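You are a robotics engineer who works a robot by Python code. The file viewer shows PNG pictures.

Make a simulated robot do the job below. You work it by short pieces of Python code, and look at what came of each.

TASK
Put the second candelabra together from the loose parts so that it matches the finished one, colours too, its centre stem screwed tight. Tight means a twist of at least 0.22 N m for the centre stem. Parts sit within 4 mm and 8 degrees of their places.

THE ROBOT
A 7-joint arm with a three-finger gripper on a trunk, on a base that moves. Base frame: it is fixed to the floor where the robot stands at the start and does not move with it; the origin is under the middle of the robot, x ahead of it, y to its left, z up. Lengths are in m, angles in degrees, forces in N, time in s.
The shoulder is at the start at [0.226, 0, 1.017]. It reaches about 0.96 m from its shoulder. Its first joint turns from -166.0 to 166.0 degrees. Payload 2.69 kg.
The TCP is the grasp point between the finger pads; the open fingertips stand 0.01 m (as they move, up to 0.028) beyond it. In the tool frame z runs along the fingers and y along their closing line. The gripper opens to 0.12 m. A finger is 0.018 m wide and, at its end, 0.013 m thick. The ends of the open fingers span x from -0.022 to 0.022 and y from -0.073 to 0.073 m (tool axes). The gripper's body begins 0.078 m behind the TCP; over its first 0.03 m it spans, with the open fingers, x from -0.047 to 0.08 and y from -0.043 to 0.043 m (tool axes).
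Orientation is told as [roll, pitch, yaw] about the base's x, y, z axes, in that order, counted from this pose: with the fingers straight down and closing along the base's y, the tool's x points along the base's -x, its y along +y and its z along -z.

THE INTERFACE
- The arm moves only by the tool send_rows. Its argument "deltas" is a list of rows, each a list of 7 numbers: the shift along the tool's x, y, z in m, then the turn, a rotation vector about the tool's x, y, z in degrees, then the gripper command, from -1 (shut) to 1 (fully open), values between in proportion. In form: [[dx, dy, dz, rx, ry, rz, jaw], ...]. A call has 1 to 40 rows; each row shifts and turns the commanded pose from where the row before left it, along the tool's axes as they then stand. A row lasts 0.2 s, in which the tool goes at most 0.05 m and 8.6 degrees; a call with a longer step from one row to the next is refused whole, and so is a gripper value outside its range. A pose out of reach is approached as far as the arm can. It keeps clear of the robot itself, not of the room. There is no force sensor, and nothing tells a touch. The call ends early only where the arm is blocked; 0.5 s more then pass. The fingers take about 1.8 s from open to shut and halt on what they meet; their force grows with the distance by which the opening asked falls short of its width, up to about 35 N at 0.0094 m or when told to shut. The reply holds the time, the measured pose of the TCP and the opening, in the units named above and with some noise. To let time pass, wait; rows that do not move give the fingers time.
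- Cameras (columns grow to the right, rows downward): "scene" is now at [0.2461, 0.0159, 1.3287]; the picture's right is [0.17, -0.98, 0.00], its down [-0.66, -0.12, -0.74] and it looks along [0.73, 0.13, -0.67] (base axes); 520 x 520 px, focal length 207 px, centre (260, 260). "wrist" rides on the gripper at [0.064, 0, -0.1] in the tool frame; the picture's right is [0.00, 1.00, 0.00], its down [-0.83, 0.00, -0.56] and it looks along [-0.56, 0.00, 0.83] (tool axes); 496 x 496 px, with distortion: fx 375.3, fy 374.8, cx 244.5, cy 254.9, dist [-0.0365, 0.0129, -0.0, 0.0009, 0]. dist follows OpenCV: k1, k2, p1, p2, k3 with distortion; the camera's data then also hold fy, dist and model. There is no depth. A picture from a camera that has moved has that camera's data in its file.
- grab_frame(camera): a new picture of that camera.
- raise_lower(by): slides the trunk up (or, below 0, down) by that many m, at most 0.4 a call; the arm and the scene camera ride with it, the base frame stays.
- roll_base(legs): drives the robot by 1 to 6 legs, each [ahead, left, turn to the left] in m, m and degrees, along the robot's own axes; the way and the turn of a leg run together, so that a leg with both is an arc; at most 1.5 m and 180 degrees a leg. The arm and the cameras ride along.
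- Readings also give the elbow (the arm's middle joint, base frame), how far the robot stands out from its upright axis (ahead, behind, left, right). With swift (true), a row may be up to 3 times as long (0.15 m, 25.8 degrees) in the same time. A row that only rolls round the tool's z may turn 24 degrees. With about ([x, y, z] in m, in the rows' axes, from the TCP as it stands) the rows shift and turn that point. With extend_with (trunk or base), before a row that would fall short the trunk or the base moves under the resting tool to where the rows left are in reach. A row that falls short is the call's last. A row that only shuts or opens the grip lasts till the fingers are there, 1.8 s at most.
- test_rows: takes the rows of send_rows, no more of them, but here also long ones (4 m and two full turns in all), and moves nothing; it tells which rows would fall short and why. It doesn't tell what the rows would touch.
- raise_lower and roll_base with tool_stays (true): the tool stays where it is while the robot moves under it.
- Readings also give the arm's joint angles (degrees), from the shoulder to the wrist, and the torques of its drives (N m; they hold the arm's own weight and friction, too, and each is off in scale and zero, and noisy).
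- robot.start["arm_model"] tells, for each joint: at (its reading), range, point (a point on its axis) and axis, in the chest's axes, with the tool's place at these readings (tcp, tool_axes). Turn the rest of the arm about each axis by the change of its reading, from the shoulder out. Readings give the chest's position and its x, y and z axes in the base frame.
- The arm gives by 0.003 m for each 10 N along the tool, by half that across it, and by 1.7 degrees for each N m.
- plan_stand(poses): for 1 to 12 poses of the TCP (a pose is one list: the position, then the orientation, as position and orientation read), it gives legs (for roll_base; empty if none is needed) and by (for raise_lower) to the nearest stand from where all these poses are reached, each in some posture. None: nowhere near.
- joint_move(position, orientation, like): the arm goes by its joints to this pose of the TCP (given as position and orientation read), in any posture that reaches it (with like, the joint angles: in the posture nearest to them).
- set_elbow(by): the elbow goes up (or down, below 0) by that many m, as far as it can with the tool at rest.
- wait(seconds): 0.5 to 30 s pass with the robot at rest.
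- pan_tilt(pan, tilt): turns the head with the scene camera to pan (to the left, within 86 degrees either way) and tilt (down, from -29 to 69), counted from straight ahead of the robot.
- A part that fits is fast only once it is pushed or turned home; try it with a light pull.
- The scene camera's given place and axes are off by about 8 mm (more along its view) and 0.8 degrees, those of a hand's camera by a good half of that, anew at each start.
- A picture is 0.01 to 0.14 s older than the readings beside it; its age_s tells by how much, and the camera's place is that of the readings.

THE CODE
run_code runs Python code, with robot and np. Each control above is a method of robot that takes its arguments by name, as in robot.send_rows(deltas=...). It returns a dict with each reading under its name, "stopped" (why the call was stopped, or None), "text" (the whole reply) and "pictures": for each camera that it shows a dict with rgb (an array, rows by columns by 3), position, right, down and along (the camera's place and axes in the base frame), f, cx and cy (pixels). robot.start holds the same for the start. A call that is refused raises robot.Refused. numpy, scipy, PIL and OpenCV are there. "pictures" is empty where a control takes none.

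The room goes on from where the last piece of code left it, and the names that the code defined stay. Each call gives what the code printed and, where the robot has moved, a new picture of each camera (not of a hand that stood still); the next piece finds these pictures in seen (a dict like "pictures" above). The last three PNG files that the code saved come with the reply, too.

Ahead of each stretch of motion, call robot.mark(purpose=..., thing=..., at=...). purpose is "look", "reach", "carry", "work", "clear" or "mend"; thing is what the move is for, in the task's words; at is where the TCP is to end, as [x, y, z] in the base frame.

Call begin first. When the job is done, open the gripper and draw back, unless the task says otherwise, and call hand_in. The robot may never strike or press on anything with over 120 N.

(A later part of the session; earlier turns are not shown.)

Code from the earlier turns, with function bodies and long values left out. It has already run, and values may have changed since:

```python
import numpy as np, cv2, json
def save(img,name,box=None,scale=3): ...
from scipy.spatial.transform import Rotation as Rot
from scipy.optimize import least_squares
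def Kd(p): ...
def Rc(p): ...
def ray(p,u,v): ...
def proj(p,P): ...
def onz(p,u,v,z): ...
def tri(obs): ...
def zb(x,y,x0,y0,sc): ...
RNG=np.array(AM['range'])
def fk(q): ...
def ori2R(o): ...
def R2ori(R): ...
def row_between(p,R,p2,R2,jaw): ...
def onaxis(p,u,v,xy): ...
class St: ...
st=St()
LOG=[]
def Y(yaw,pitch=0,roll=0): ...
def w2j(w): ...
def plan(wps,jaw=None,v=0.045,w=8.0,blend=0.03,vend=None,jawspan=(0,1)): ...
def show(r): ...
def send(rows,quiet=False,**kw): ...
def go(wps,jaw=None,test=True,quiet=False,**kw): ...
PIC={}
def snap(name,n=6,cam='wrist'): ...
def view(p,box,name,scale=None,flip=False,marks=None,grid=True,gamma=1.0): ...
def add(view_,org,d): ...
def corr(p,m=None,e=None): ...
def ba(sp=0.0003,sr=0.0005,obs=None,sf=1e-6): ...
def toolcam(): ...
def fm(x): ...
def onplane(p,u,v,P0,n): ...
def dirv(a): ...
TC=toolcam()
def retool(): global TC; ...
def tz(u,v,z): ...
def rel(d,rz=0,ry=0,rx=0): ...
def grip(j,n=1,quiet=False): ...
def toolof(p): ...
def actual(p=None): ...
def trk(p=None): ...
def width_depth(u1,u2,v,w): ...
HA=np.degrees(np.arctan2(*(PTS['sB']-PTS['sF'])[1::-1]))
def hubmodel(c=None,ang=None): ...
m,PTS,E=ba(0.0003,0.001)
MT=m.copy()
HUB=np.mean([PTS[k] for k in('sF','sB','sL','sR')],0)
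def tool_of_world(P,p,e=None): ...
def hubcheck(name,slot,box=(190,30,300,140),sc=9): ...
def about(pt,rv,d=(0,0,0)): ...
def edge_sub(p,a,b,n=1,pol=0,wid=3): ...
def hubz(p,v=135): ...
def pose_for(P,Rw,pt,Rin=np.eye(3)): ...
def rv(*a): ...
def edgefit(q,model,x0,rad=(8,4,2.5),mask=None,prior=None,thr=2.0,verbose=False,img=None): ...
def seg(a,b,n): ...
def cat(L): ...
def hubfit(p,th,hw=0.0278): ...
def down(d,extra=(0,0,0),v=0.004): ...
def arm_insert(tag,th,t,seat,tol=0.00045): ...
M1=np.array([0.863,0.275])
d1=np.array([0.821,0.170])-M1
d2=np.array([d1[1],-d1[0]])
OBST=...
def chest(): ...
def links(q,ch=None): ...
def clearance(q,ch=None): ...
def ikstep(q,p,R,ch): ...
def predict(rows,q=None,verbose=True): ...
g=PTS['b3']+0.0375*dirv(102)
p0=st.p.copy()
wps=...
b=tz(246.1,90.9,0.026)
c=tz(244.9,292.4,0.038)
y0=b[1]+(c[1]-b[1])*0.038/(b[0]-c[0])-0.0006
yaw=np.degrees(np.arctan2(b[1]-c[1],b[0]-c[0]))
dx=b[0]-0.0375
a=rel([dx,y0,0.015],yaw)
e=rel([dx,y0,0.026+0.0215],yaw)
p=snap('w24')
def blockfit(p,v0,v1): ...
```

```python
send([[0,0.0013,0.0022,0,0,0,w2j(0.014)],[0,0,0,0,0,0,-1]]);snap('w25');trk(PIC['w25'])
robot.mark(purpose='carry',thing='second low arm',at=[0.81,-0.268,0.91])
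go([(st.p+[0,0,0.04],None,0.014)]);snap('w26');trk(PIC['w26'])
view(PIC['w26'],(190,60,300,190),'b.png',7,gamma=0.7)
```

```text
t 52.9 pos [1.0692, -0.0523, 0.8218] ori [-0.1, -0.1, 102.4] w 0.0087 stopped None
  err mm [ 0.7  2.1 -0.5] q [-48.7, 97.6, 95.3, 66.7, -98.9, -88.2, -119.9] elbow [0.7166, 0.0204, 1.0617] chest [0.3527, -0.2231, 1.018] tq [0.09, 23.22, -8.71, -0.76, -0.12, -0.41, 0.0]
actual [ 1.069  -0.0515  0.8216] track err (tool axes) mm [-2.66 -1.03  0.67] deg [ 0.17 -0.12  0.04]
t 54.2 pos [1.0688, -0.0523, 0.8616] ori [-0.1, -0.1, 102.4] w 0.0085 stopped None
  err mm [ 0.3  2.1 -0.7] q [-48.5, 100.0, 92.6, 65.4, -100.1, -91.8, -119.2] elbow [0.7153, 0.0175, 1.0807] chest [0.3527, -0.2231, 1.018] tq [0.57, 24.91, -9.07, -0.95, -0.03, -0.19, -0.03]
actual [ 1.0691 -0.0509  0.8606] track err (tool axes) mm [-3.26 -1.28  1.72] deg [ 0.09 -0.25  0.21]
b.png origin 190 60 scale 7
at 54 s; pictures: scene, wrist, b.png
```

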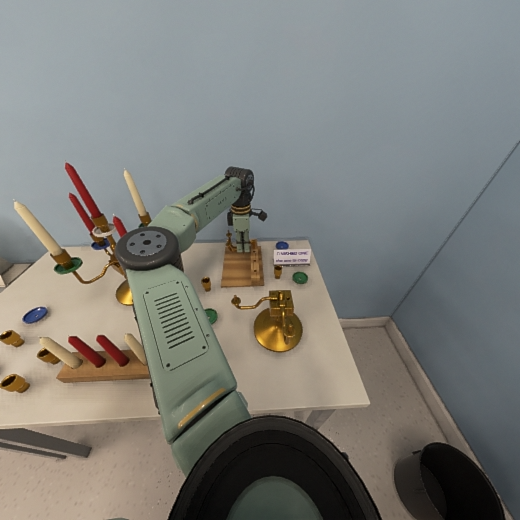

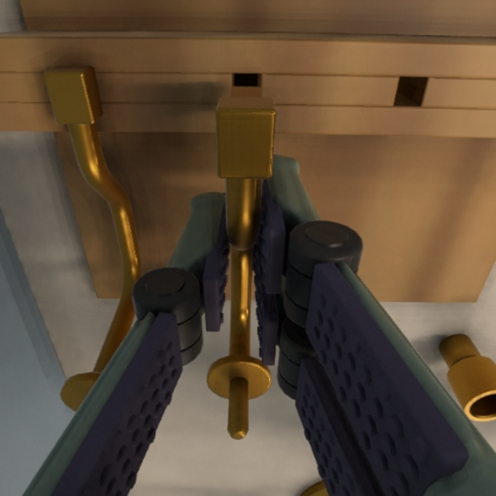

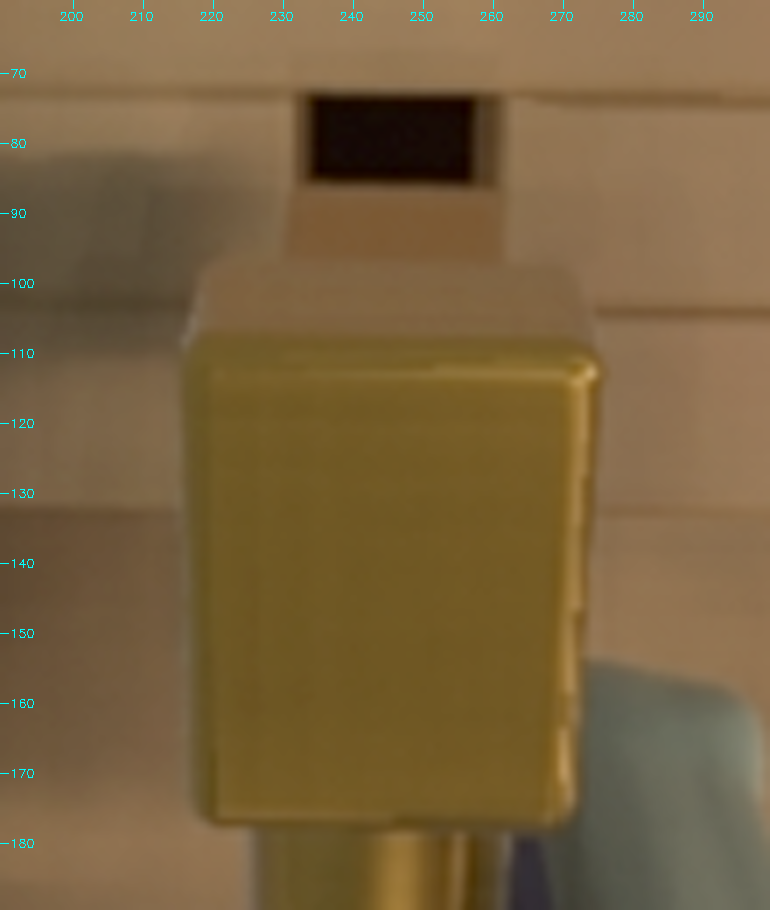

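```python
b1=width_depth(216,275.3,110,0.012);b2=width_depth(218,272,177.5,0.012);print(b1,b2)
zb_=(b1[2]+b2[2])/2;ten=tz(246,86.2,zb_+0.0315);print('tenon inner edge',ten)
c=tz(239.3,378,zb_+0.011);yw=np.degrees(np.arctan2((b1[1]+b2[1])/2-c[1],(b1[0]+b2[0])/2-c[0]));print('yaw',yw)
TEN=ten-[0.004,0,0];SEAT=zb_+0.0064;RIN=rv(0,1.2,0)@rv(0,0,0.6)
HUB=np.array([0.7982,-0.2108,0.9243]);HA=11.65
th=HA-90;sl=HUB+0.018*dirv(th)
tp,tR=pose_for(sl+[0,0,0.006],Y(th),TEN,RIN)
wps=[(st.p+[-0.004,-0.002,0.085],Y(101)),([0.95,-0.16,0.99],Y(12)),(tp+[0.012,0.0,0.05],Y(th+6)),(tp-[0.0008,0.001,-0.001],tR,0.02)]
predict(plan(wps,w=8.5,blend=0.04))
go(wps,w=8.5,blend=0.04)
p=snap('w27');trk(p);t=hubfit(p,th)
```

```text
[ 0.0443  0.0003 -0.0199] [ 0.0299  0.0004 -0.0203]
tenon inner edge [0.0436 0.0005 0.0114]
yaw 0.6425727759531991
pred q [ -55.   94.   65.  126. -109. -107.    4.] elbow [0.683 0.053 1.057] min clear [((0.028, 25), ('elbow', 'cand0')), ((0.034, 25), ('elbow', 'cand1')), ((0.035, 25), ('upper', 'cand0')), ((0.08, 0), ('fore', 'M_FR'))]
t 59.8 pos [0.8107, -0.2666, 0.9434] ori [-0.1, -1.2, -77.8] w 0.009 stopped None
  err mm [ 1.8  1.4 -0.1] q [-59.9, 103.7, 69.8, 125.3, -113.3, -96.6, 8.2] elbow [0.6564, 0.0595, 1.1165] chest [0.3526, -0.2232, 1.0183] tq [0.3, 13.78, -8.29, -2.09, 0.03, 0.08, -0.04]
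actual [ 0.812  -0.266   0.9426] track err (tool axes) mm [1.3  3.42 0.91] deg [ 0.15 -0.12 -0.02]
hub [ 0.7988 -0.2106  0.9226] yaw dev 0.26 53 43 slot in tool [ 0.0394 -0.0011  0.0191]
a.png origin 120 20 scale 4
at 60 s; pictures: scene, wrist, a.png
```

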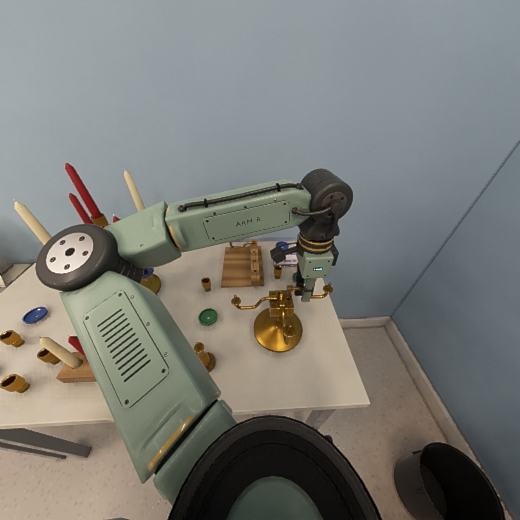

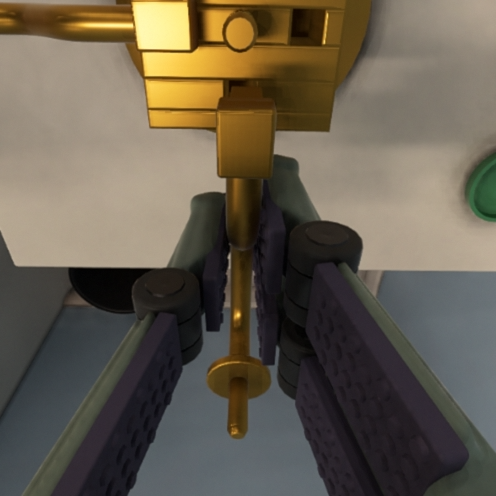

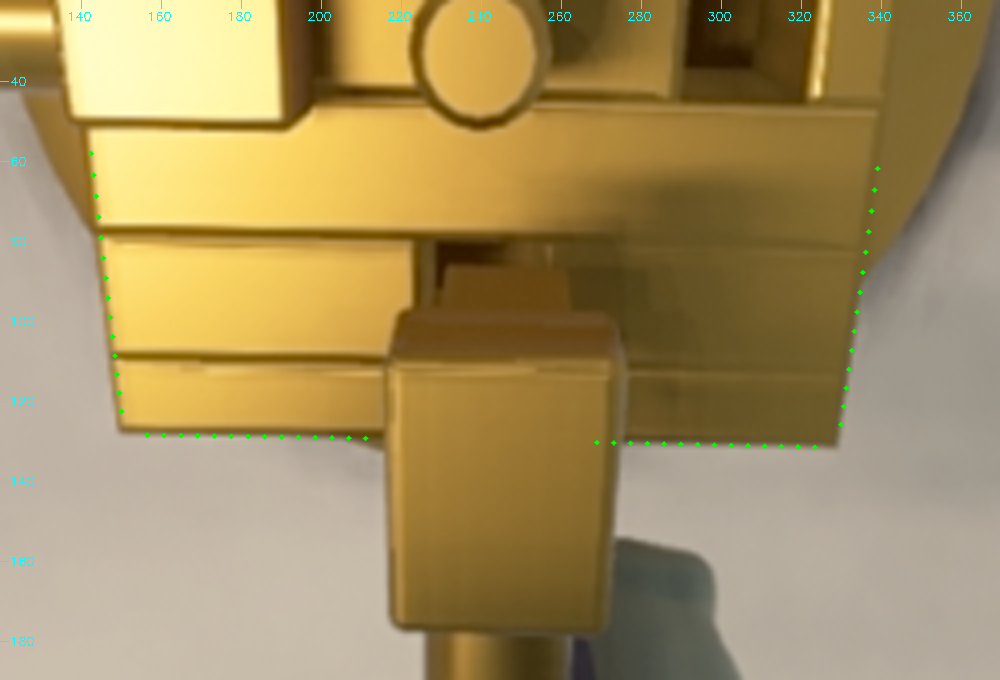

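```python
t=arm_insert('a3',th,t,SEAT)
if t[2]<TEN[2]-0.003 and np.abs(t-TEN)[:2].max()<0.001:
    down(t[2]-SEAT+0.0018,v=0.005);p=snap('a3_s');trk(p);t=hubfit(p,th);print('seat',SEAT)
```

```text
hub [ 0.7977 -0.2114  0.9243] yaw dev 0.24 53 48 slot in tool [0.0394 0.0005 0.0128]
a.png origin 120 20 scale 4
t 62.0 pos [0.8077, -0.2667, 0.9294] ori [0.0, -1.2, -77.8] w 0.009 stopped None
  err mm [ 0.3  2.1 -1.5] q [-60.0, 102.7, 71.1, 126.7, -111.8, -95.8, 7.6] elbow [0.655, 0.061, 1.1064] chest [0.3527, -0.2231, 1.018] tq [-0.09, 13.7, -8.82, -2.29, 0.04, 0.0, 0.05]
actual [ 0.8089 -0.2681  0.9291] track err (tool axes) mm [0.39 1.62 1.8 ] deg [-0.01 -0.07  0.08]
hub [ 0.7981 -0.212   0.9229] yaw dev 0.03 56 50 slot in tool [0.0392 0.0011 0.0054]
a.png origin 120 20 scale 4
t 63.4 pos [0.808, -0.2673, 0.9111] ori [0.0, -1.1, -77.7] w 0.009 stopped None
  err mm [0.6 1.5 1. ] q [-59.9, 101.3, 73.5, 127.9, -109.2, -94.7, 7.1] elbow [0.6591, 0.0657, 1.1013] chest [0.3524, -0.2231, 1.0182] tq [1.16, 12.73, -6.32, -0.88, 0.11, 0.16, 0.04]
actual [ 0.8094 -0.2648  0.91  ] track err (tool axes) mm [3.43 2.76 0.06] deg [0.08 0.16 0.08]
hub [ 0.7988 -0.2124  0.9232] yaw dev -0.04 28 28 slot in tool [ 0.0353  0.0005 -0.0139]
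a.png origin 120 20 scale 4
seat -0.013686937847087816
at 63 s; pictures: scene, wrist, a.png
```

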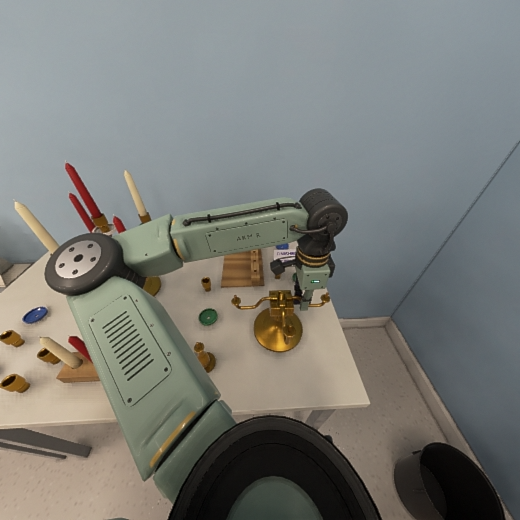

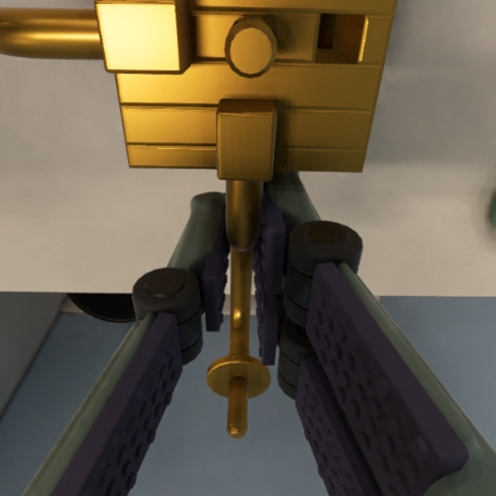

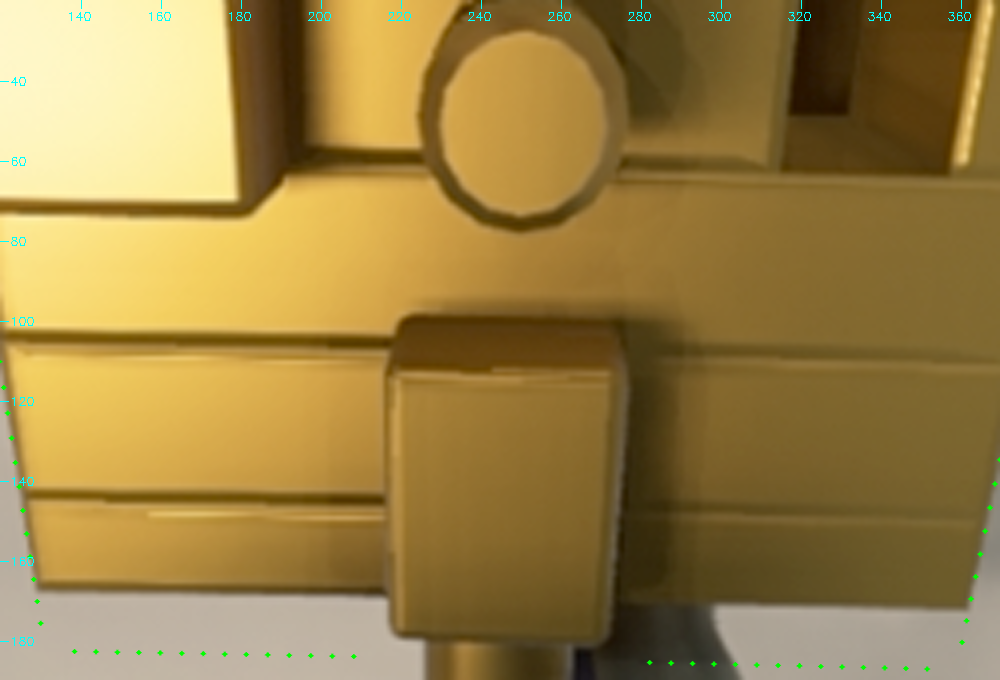

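```python
OBST['right']=((HUB+0.113*dirv(HA-90))[:2],0.79,0.945,0.012)
def test_chain(wps,jaw=0):
    P=[(st.p,st.R)]+[(np.array(w[0],float),w[1]) for w in wps]
    return robot.test_rows(deltas=[row_between(*a,*b,jaw) for a,b in zip(P[:-1],P[1:])])['text']
ft=HUB-0.113*dirv(HA)
for ps in(11.6,-15,-45):
    print(ps,test_chain([(st.p+[0,0,0.08],st.R),([1.0,-0.274,0.9],Y(12)),([1.0,-0.274,0.81],Y(12)),([0.95,-0.27,1.05],Y(12)),([ft[0],ft[1],1.06],Y(ps)),([ft[0],ft[1],0.985],Y(ps))]))
g2=PTS['green2'];print(g2,PTS['blue1'],PTS['cupD'],PTS['green1'],PTS['cupC'])
wps=[(st.p+[0,0,0.075],st.R),([0.93,-0.285,0.97],Y(-25)),([g2[0],g2[1],0.90],Y(8)),([g2[0],g2[1],0.86],Y(12),0.025)]
predict(plan(wps,blend=0.04))
def circ(c,r,n=72,a0=0,a1=360,ax=None):
    t=np.radians(np.linspace(a0,a1,n,endpoint=(a1-a0)<360));P=np.c_[np.cos(t),np.sin(t),0*t];T=np.c_[-np.sin(t),np.cos(t),0*t]
    if ax is not None: P=P@ax.T;T=T@ax.T
    return np.array(c)+r*P,T
view(PIC['w21'],(425,290,496,385),'a.png',10,gamma=0.7)
view(PIC['w4'],(285,235,355,300),'b.png',14,gamma=0.7)
```

```text
11.6 every row is in reach
-15 every row is in reach
-45 every row is in reach
[ 1.0039 -0.2703  0.7929] [ 1.1789 -0.1917  0.7929] [ 1.0022 -0.1885  0.8323] [ 0.7971 -0.0023  0.793 ] [0.9054 0.0399 0.8323]
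pred q [ -40.  108.   97.   90. -108.  -83.  -60.] elbow [ 0.737 -0.028  1.126] min clear [((0.077, 0), ('hand', 'stud')), ((0.079, 0), ('elbow', 'cand0')), ((0.08, 0), ('elbow', 'cand1')), ((0.097, 1), ('elbow', 'M_FR'))]
a.png origin 425 290 scale 10
b.png origin 285 235 scale 14
at 63 s; pictures: scene, wrist, a.png, b.png
```

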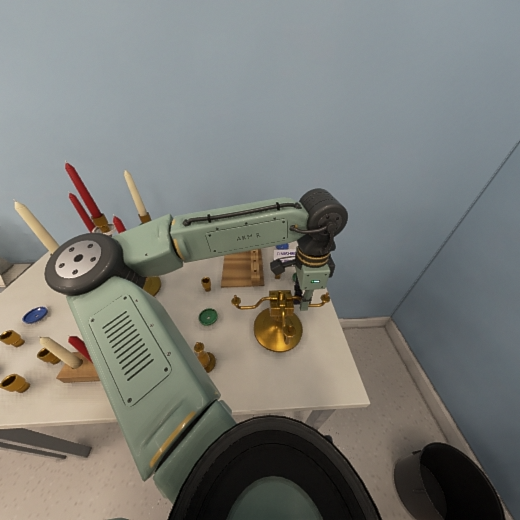

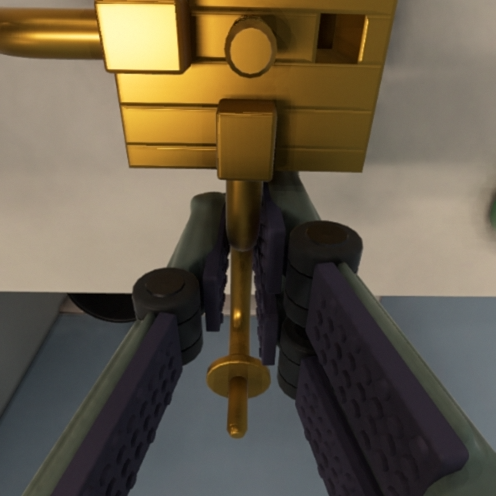

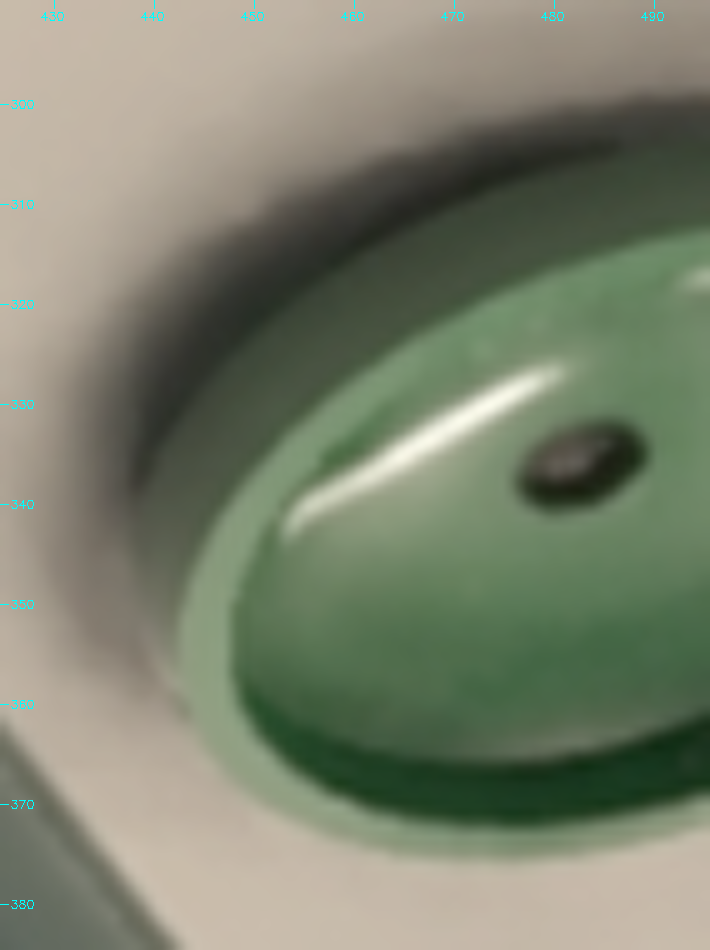

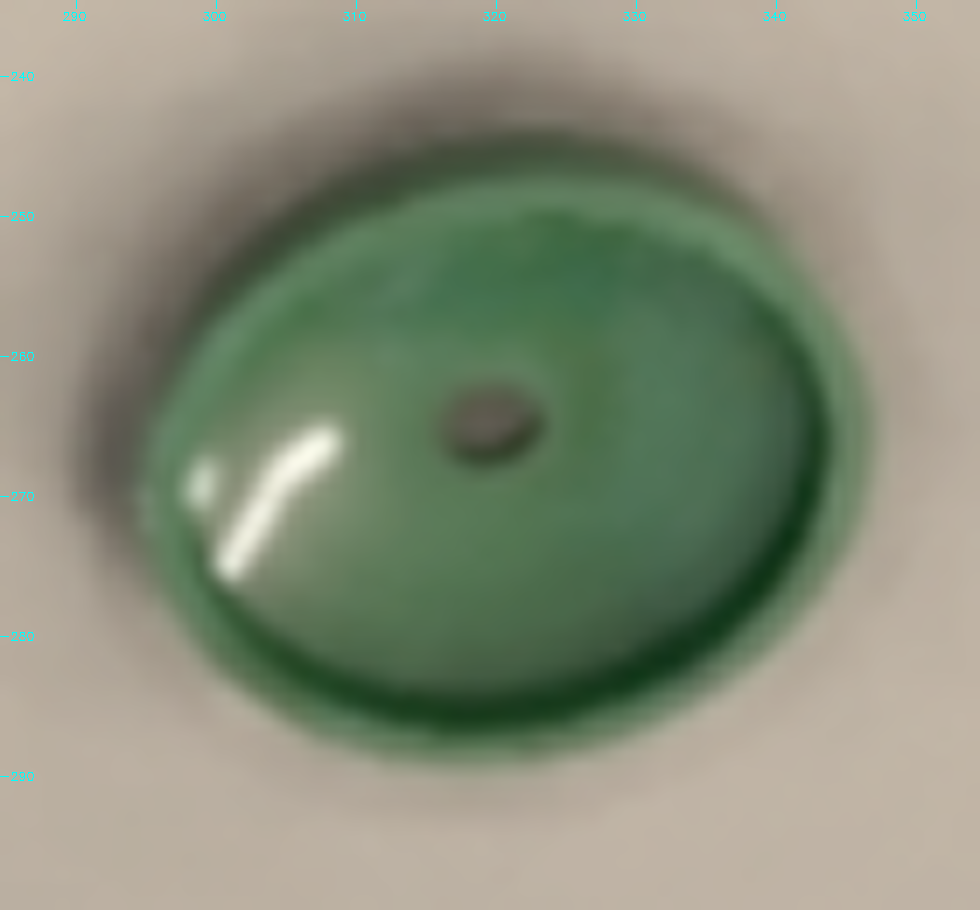

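```python
robot.mark(purpose='clear',thing='second low arm',at=list(st.p+[0,0,0.075]))
send([[0,0,-0.0018,0,0,0,w2j(0.03)],[0,0,0,0,0,0,w2j(0.03)]],quiet=True)
robot.mark(purpose='reach',thing='green pan',at=[g2[0],g2[1],0.808])
go(wps,blend=0.04,jaw=w2j(0.068),jawspan=(0.25,1));p=snap('g2a');trk(p)
view(p,(110,110,390,330),'a.png',4,gamma=0.7,marks=[(proj(corr(p),g2),(255,0,0))])
```

```text
t 67.8 pos [1.0036, -0.2687, 0.8585] ori [-0.3, 0.1, 11.9] w 0.0677 stopped None
  err mm [-0.3  1.6 -1.5] q [-41.0, 105.1, 93.9, 90.1, -105.3, -86.0, -60.0] elbow [0.7394, -0.0209, 1.1094] chest [0.3526, -0.2231, 1.0176] tq [-0.06, 19.96, -9.98, -0.94, -0.05, -0.02, 0.0]
actual [ 1.0046 -0.2679  0.8593] track err (tool axes) mm [-1.19  2.24  0.74] deg [0.32 0.03 0.18]
a.png origin 110 110 scale 4
at 68 s; pictures: scene, wrist, a.png
```

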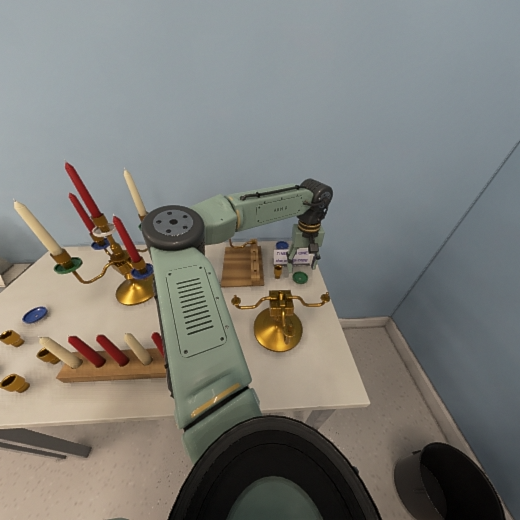

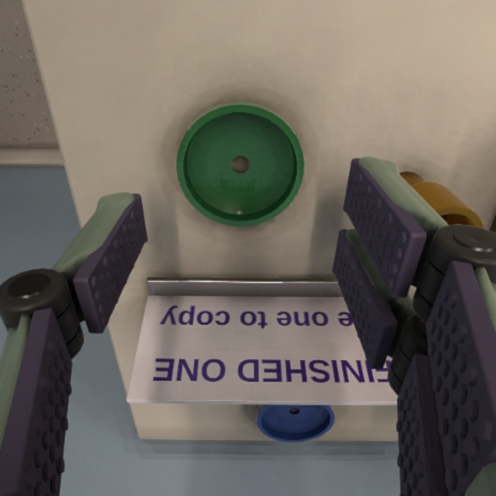

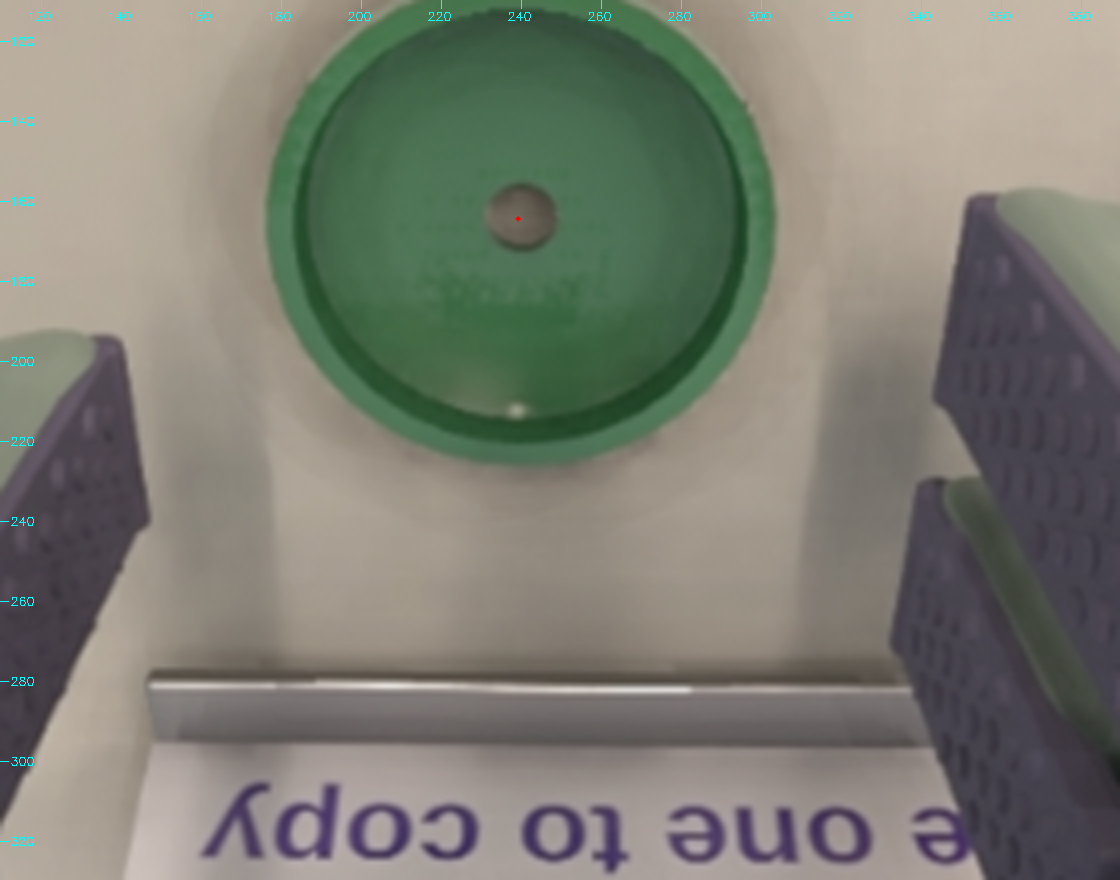

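```python
fo=np.array([zb(*q,110,110,4) for q in [(968,195),(933,400),(918,480),(890,645),(122,337),(150,522)]])
so=least_squares(lambda x:(proj(TC,fm(x))-fo).ravel(),[0.01,0.034,0,0]);print('tips',so.x)
# linkage: tip z against half opening
hw=np.array([0.0181,so.x[1],0.0601]);tzs=np.array([0.0186,so.x[0],-0.0002])
lk=least_squares(lambda x:x[0]+np.sqrt(x[1]**2-(hw-x[2])**2)-tzs,[-0.05,0.07,0.01],x_scale=1e-2);print(lk.x,lk.fun)
def tipz(w): return lk.x[0]+np.sqrt(lk.x[1]**2-(w/2-lk.x[2])**2)
print([(w,round(tipz(w),4)) for w in(0.008,0.02,0.03,0.04,0.05,0.058,0.068)])
def azc(q,c): return np.degrees(np.arctan2(*(q['position']-c)[1::-1]))
# far half of the rim top (outer edge) in several views
views={'g2a':corr(PIC['g2a']),'w3':corr(PIC['w3'],MT,E['w3']),'w2':corr(PIC['w2'],MT,E['w2'])}
for z in(0.797,0.799,0.801,0.803):
    o=[]
    for k,q in views.items():
        a=azc(q,g2)
        x,inf=edgefit(q,lambda x:circ([x[0],x[1],z],x[2],60,a+75,a+285),[g2[0],g2[1],0.029],rad=(5,2.5,1.5));o.append(np.r_[x*1e3,inf['med']].round(2))
    print(z,*o)
view(PIC['g2a'],(165,90,315,240),'a.png',7,gamma=0.7)
```

```text
tips [ 0.0158  0.0342  0.0001 -0.0001]
[-0.043   0.0616  0.0157] [-0. -0. -0.]
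[(0.008, np.float64(0.0175)), (0.02, np.float64(0.0184)), (0.03, np.float64(0.0186)), (0.04, np.float64(0.0185)), (0.05, np.float64(0.0179)), (0.058, np.float64(0.0172)), (0.068, np.float64(0.0159))]
0.797 [1005.31 -269.66   28.63    0.07] [1006.72 -269.71   28.09    0.09] [1006.34 -269.41   28.02    0.13]
0.799 [1004.55 -269.79   28.27    0.07] [1004.96 -269.91   27.93    0.09] [1004.37 -270.07   27.87    0.13]
0.801 [1003.79 -269.92   27.92    0.07] [1003.19 -270.11   27.76    0.09] [1002.39 -270.73   27.72    0.13]
0.803 [1003.03 -270.05   27.56    0.07] [1001.43 -270.31   27.6     0.09] [1000.42 -271.39   27.57    0.13]
a.png origin 165 90 scale 7
at 68 s; pictures: a.png
```

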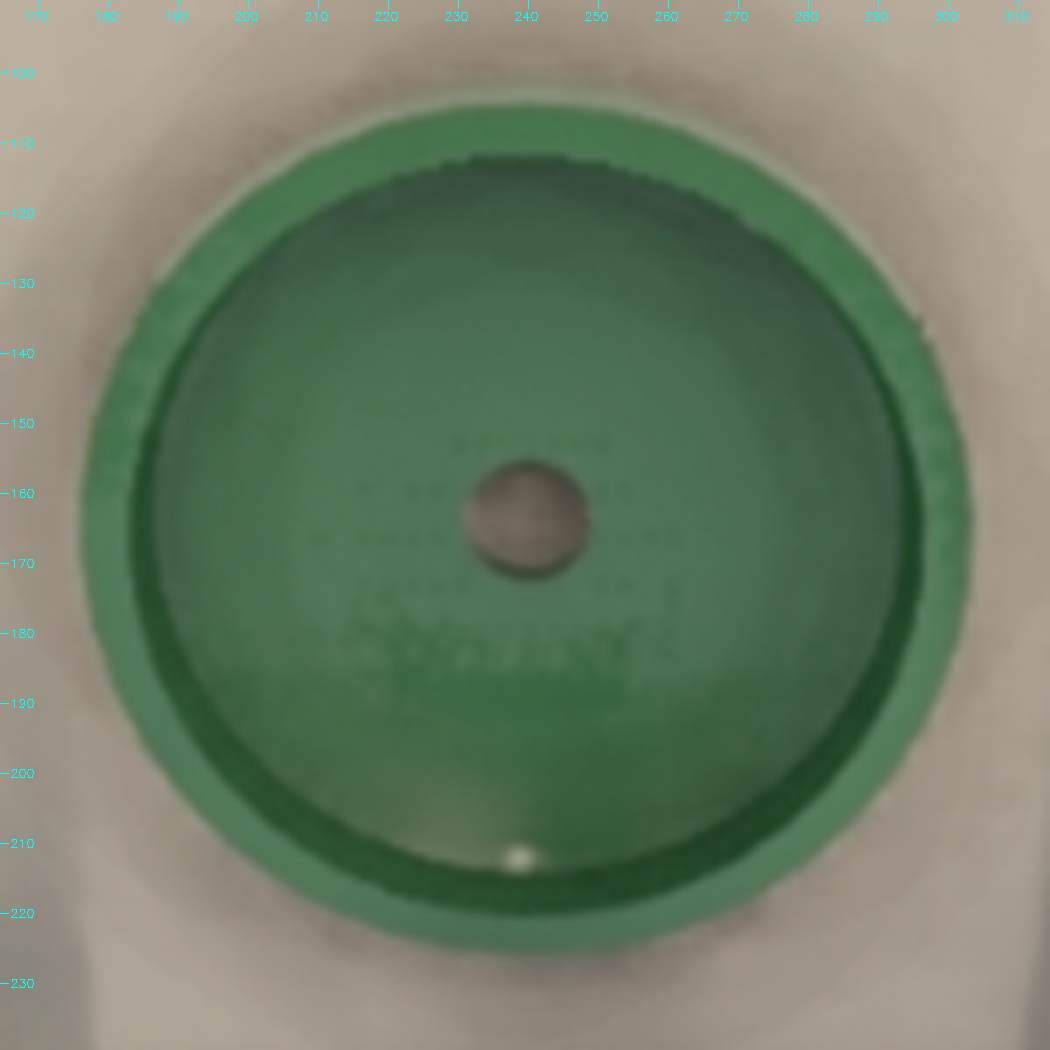

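```python
def tcam(p):
    q=dict(TC);q['rgb']=p['rgb'];return q
PR=0.0281;PRI=0.0248
def panfit(p,g,near=True,name='a.png',rad=(8,4,2),tilt=False,showit=True):
    q=tcam(p)
    def model(x):
        c=x[:3];ax=rv(x[3]*1e3,x[4]*1e3,0) if tilt else None
        if near: return cat([circ(c,PR,40,128,232,ax),circ(c,PR,12,35,58,ax),circ(c,PR,12,-62,-35,ax),circ(c,PRI,40,128,232,ax),circ(c,PRI,30,-55,55,ax)])
        return cat([circ(c,PR,70,60,300,ax),circ(c,PRI,80,0,360,ax)])
    def outer(x):
        c=x[:3]
        return cat([circ(c,PR,40,128,232),circ(c,PR,40,-55,55)]) if near else circ(c,PR,90)
    x,inf=edgefit(q,outer,g,rad=rad[:2],prior=lambda y:[(y[2]-g[2])/0.001])
    x,inf=edgefit(q,model,np.r_[x,0,0] if tilt else x,rad=(2.5,1.5))
    print('pan rim top in tool',x[:3],x[3:]*1e3,inf['n'],inf['inl'],round(inf['med'],2))
    if showit:
        u=inf['uv'];b=[int(max(0,u[:,0].min()-35)),int(max(0,u[:,1].min()-25)),int(min(496,u[:,0].max()+35)),int(min(496,u[:,1].max()+25))]
        view(p,b,name,gamma=0.7,marks=[(u,(255,0,0))])
    return x[:3]
c=panfit(PIC['g2a'],tool_of_world([g2[0],g2[1],0.800],PIC['g2a']),near=False,showit=False)
PANZ=0.0100
a=rel([c[0],c[1],c[2]-PANZ-0.02]);e=rel([c[0],c[1],c[2]-PANZ-0.001])
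go([a,(e[0],e[1],0.008)]);p=snap('g2b');trk(p)
c=panfit(p,[0,0,PANZ+0.001])
```

```text
pan rim top in tool [ 0.0013 -0.0015  0.0583] [] 150 147 0.27
t 68.9 pos [1.0031, -0.2712, 0.8134] ori [-0.3, 0.0, 11.9] w 0.0681 stopped None
  err mm [0.2 0.8 0.7] q [-40.7, 101.1, 96.5, 91.4, -101.2, -83.1, -61.2] elbow [0.7423, -0.0192, 1.0817] chest [0.3524, -0.2231, 1.0176] tq [0.02, 18.58, -7.76, -0.21, 0.12, -0.09, 0.07]
actual [ 1.0039 -0.2706  0.8131] track err (tool axes) mm [-1.25  1.16 -0.39] deg [0.41 0.   0.27]
pan rim top in tool [ 0.0005 -0.0004  0.01  ] [] 8 8 0.12
a.png origin 127 127 scale 4
at 69 s; pictures: scene, wrist, a.png
```

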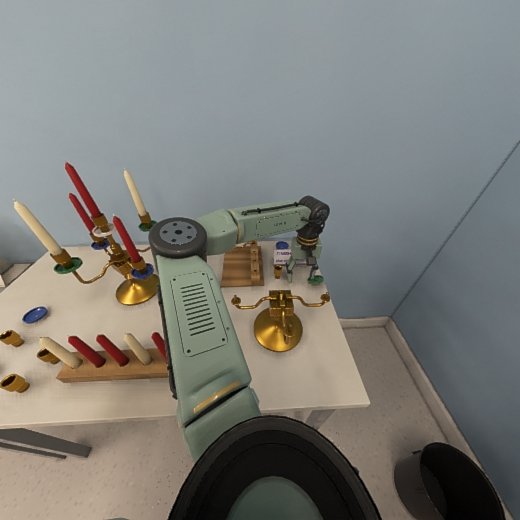

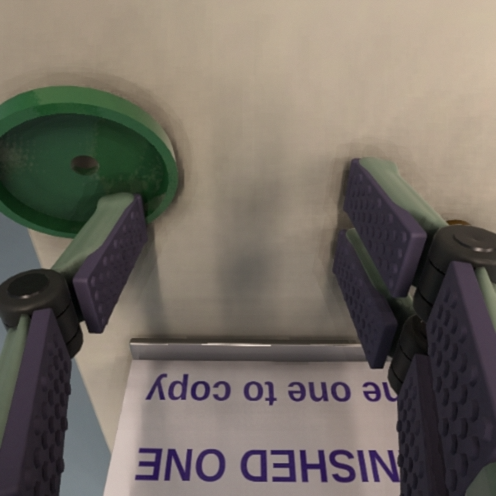

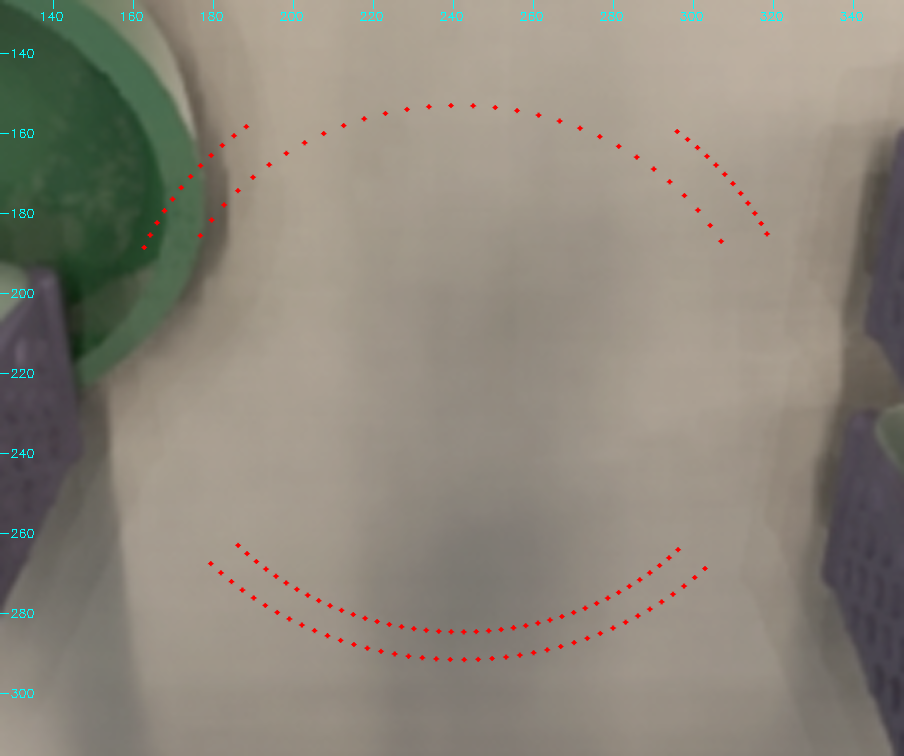

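```python
robot.mark(purpose='mend',thing='green pan',at=list(st.p+[0,0,0.04]))
go([(st.p+[0,0,0.012],None,0.003),(st.p+[0,0,0.04],None,0.012)]);p=snap('g2c');trk(p)
save(p['rgb'],'a.png',None,2)
```

```text
t 70.9 pos [1.0026, -0.2713, 0.8531] ori [-0.3, 0.1, 11.9] w 0.0676 stopped None
  err mm [-0.3  0.7  0.4] q [-40.8, 104.0, 93.8, 90.5, -104.1, -85.9, -60.5] elbow [0.7427, -0.0211, 1.1013] chest [0.3526, -0.2231, 1.0185] tq [0.59, 20.04, -9.84, -1.4, -0.08, -0.15, 0.08]
actual [ 1.0036 -0.2705  0.8524] track err (tool axes) mm [-0.94  1.36  0.32] deg [0.31 0.01 0.31]
at 71 s; pictures: scene, wrist, a.png
```

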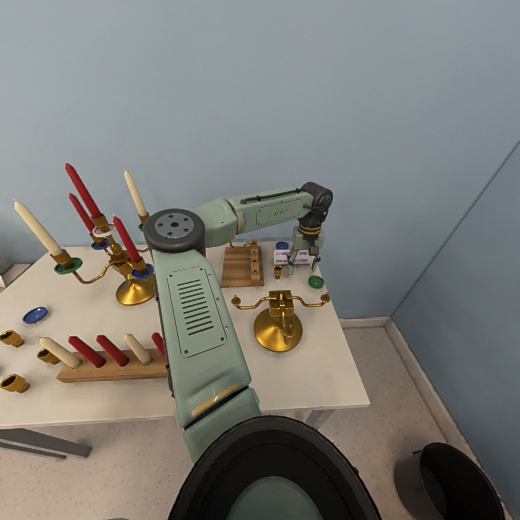

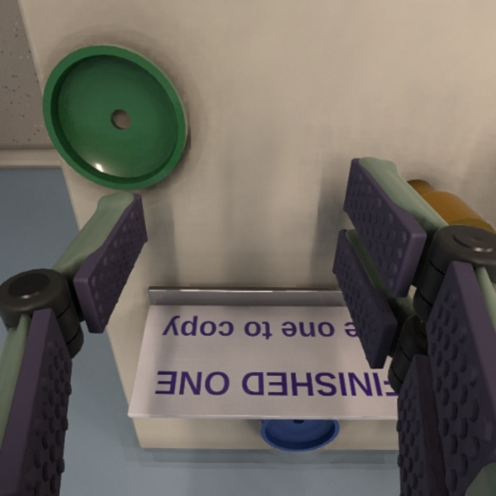

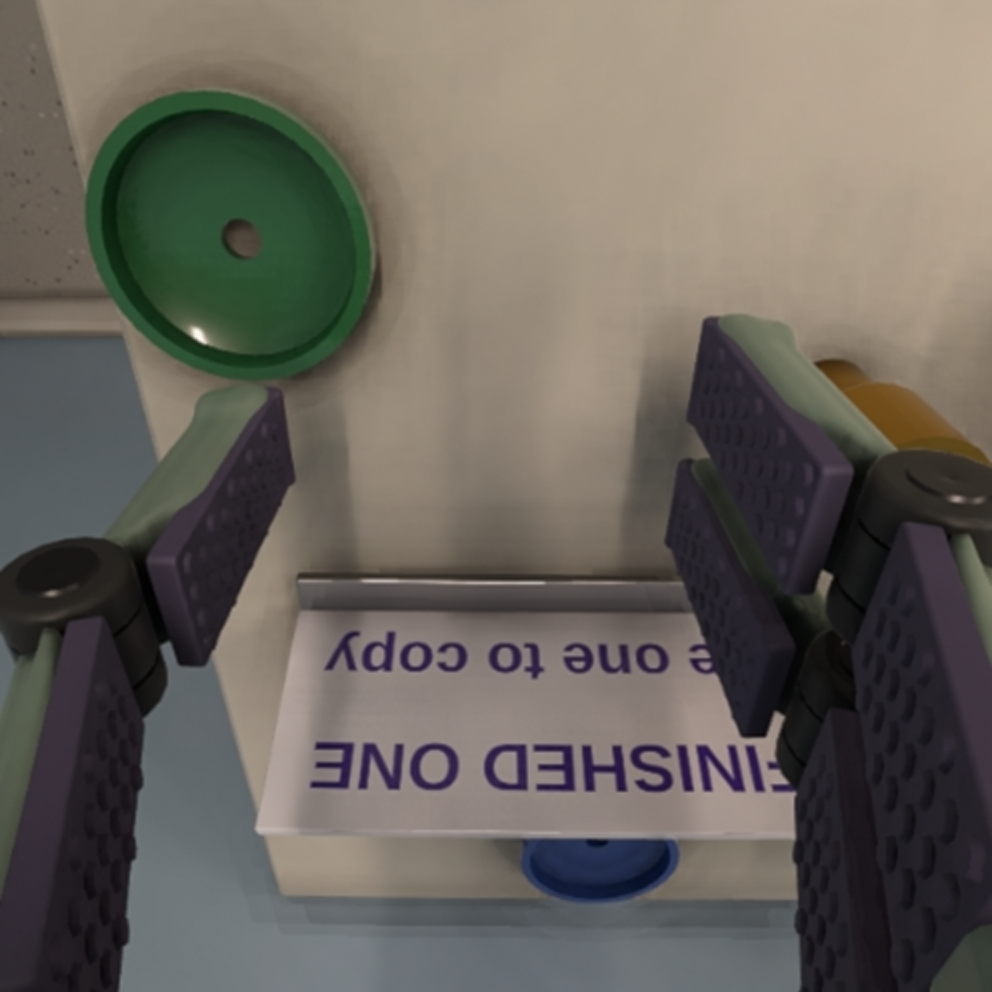

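```python
g=tz(120.7,119.3,0.8524-0.7935);g[2]-=0.0065
c=panfit(p,g,near=False,name='b.png')
robot.mark(purpose='mend',thing='green pan',at=list(rel([c[0],c[1],c[2]-PANZ])[0]))
go([rel([c[0],c[1],c[2]-PANZ-0.018])],v=0.025);p=snap('g2d');trk(p)
c=panfit(p,[0,0,PANZ+0.018])
```

```text
pan rim top in tool [ 0.0225 -0.051   0.0518] [] 149 135 0.32
b.png origin 6 29 scale 4
t 72.0 pos [0.9908, -0.3257, 0.8267] ori [-0.2, 0.1, 11.9] w 0.0676 stopped None
  err mm [-0.7  0.9 -2.2] q [-35.3, 102.5, 95.9, 92.0, -102.5, -83.7, -67.2] elbow [0.7593, -0.051, 1.0928] chest [0.3532, -0.2239, 1.0189] tq [-0.04, 19.59, -9.61, -1.05, 0.0, 0.03, 0.09]
actual [ 0.9925 -0.3248  0.8281] track err (tool axes) mm [-1.35  1.55  0.77] deg [ 0.24 -0.03  0.22]
pan rim top in tool [0.0007 0.0002 0.026 ] [] 134 114 0.33
a.png origin 137 111 scale 4
at 72 s; pictures: scene, wrist, b.png, a.png
```

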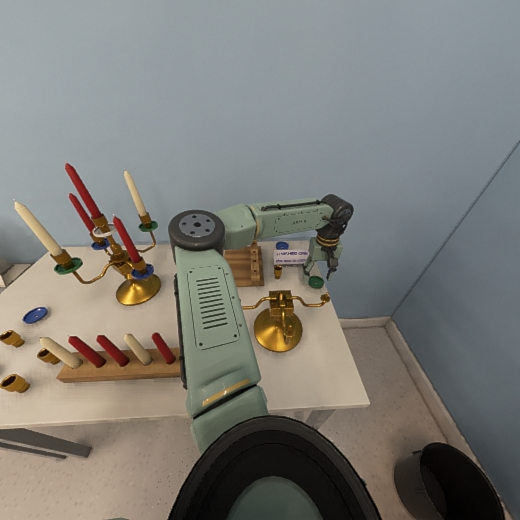

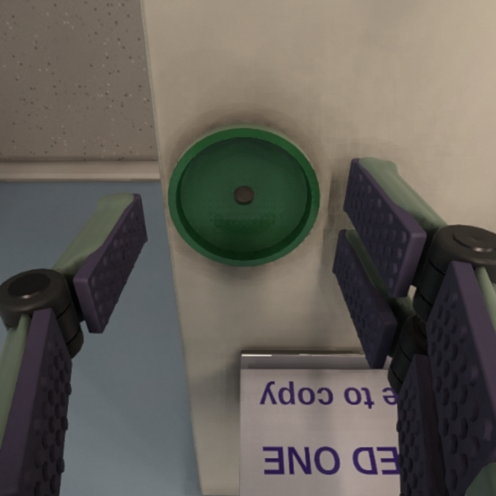

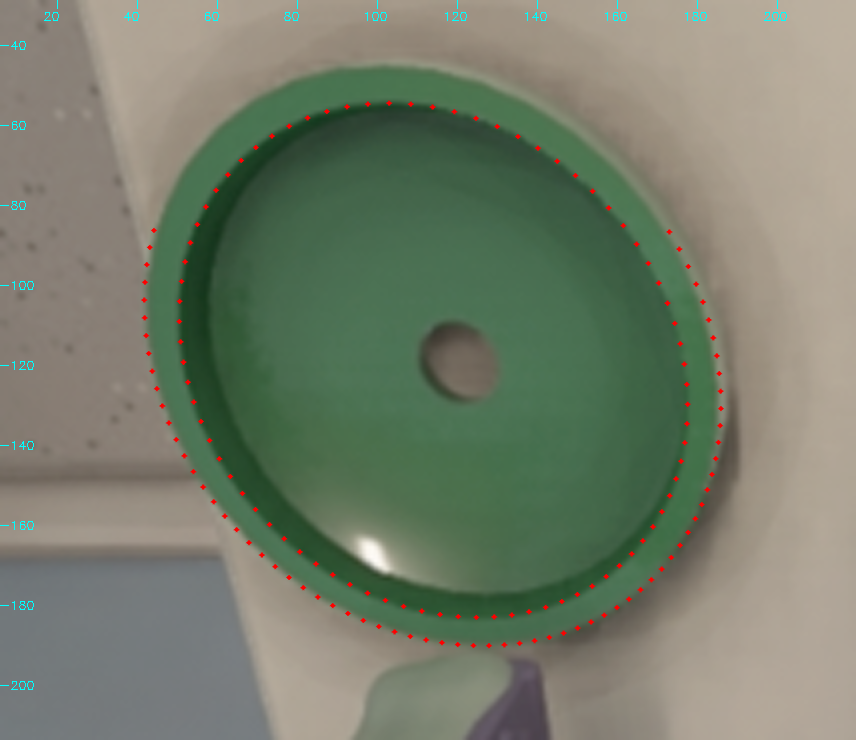

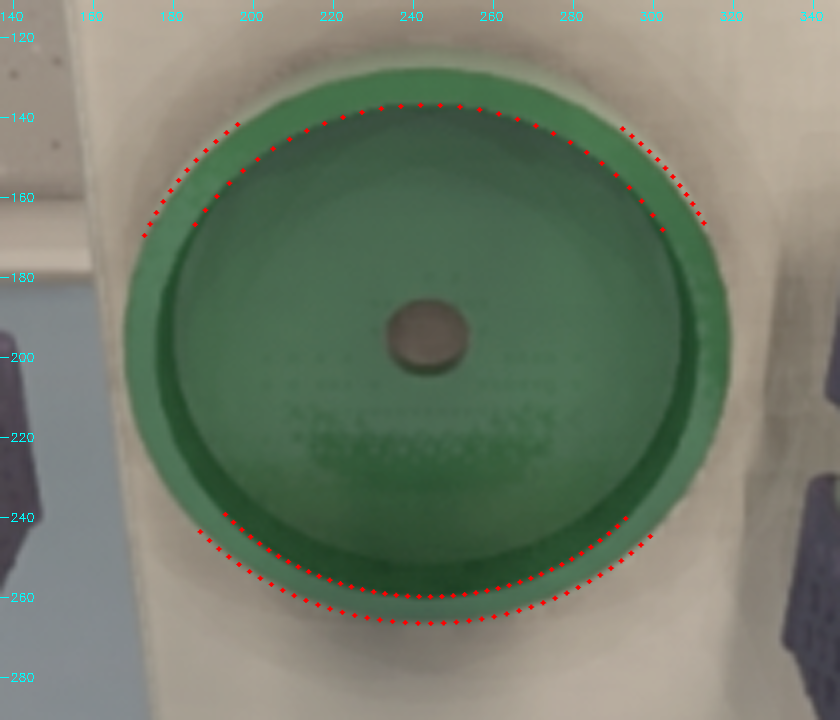

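```python
for k,g in(('g2a',[0.0013,-0.0015]),('g2c',[0.0225,-0.051]),('g2d',[0.0005,0.0002])):
    q=tcam(PIC[k]);a,R=actual(PIC[k])
    for zt in(0.800,0.802):
        z=a[2]-zt
        xo,i1=edgefit(q,lambda x:circ([x[0],x[1],z],x[2],90),[*g,0.028],rad=(4,2,1.5))
        xi,i2=edgefit(q,lambda x:circ([x[0],x[1],z],x[2],90),[xo[0],xo[1],xo[2]*0.886],rad=(2.5,1.5))
        print(k,zt,xo*1e3,round(i1['med'],2),xi*1e3,round(i2['med'],2))
q=tcam(PIC['g2d']);c0=np.array([0.0002,0.0002,0.0281])
for dz in(0.004,0.005,0.006,0.007):
    xh,i3=edgefit(q,lambda x:circ([x[0],x[1],0.0281+dz],x[2],40),[0,0,0.0042],rad=(3,1.5));print('hole',dz,xh*1e3)
```

```text
g2a 0.8 [ 0.7804 -1.4654 28.086 ] 0.09 [ 0.8734 -1.4805 25.0538] 0.08
g2a 0.802 [ 1.5522 -1.4485 27.7311] 0.09 [ 1.6441 -1.4634 24.7373] 0.08
g2c 0.8 [ 22.2569 -51.2335  28.004 ] 0.09 [ 22.2771 -51.2143  25.0001] 0.06
g2c 0.802 [ 22.7801 -50.5585  27.6341] 0.09 [ 22.8001 -50.5396  24.6699] 0.06
g2d 0.8 [-0.4487  0.1833 28.3656] 0.09 [-0.39    0.1634 25.3171] 0.09
g2d 0.802 [ 0.5314  0.1785 27.9195] 0.09 [ 0.5892  0.1588 24.9189] 0.09
hole 0.004 [1.5394 0.1821 4.0358]
hole 0.005 [1.0797 0.1839 4.0673]
hole 0.006 [0.6199 0.1864 4.0976]
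hole 0.007 [0.16   0.189  4.1285]
at 72 s; pictures: none, as the robot has not moved
```

```python
PR=0.028;PRI=0.025
c=panfit(PIC['g2d'],c,showit=False)
go([rel([c[0],c[1],c[2]-PANZ])],v=0.008,jaw=w2j(0.064));p=snap('g2e');trk(p)
c=panfit(p,[0,0,PANZ],name='b.png')
if np.abs(c-[0,0,PANZ]).max()<0.003:
    send([[c[0],c[1],c[2]-PANZ,0,0,0,w2j(0.060)],[0,0,0,0,0,0,w2j(0.050)]]);p=snap('g2f');trk(p)
    c=panfit(p,[0,0,PANZ],tilt=True)
```

```text
pan rim top in tool [0.0004 0.0002 0.0265] [] 134 134 0.1
t 73.1 pos [0.9923, -0.3245, 0.8115] ori [-0.2, 0.1, 11.9] w 0.0635 stopped None
  err mm [ 1.2  2.  -0.9] q [-35.2, 101.1, 96.8, 92.2, -101.1, -82.7, -67.4] elbow [0.7598, -0.0473, 1.0859] chest [0.3532, -0.2238, 1.0189] tq [-0.02, 20.28, -9.66, 0.07, 0.03, -0.01, -0.03]
actual [ 0.9926 -0.3245  0.8104] track err (tool axes) mm [-1.87  1.66  2.04] deg [0.2  0.03 0.26]
pan rim top in tool [ 0.0006 -0.0004  0.0105] [] 134 133 0.08
b.png origin 128 126 scale 4
t 73.9 pos [0.9911, -0.3261, 0.8108] ori [-0.2, 0.1, 11.9] w 0.0546 stopped None
  err mm [ 0.5  0.9 -1.1] q [-35.3, 101.1, 96.8, 92.5, -101.1, -82.7, -67.6] elbow [0.7603, -0.05, 1.0849] chest [0.3531, -0.2238, 1.0189] tq [0.12, 20.1, -9.47, -1.53, 0.07, -0.12, 0.05]
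actual [ 0.9922 -0.3258  0.8118] track err (tool axes) mm [-1.79  0.85  0.07] deg [ 0.24 -0.02  0.23]
pan rim top in tool [-0.0008  0.0005  0.011 ] [-0.1534 -0.2724] 133 132 0.07
a.png origin 131 130 scale 4
at 74 s; pictures: scene, wrist, b.png, a.png
```

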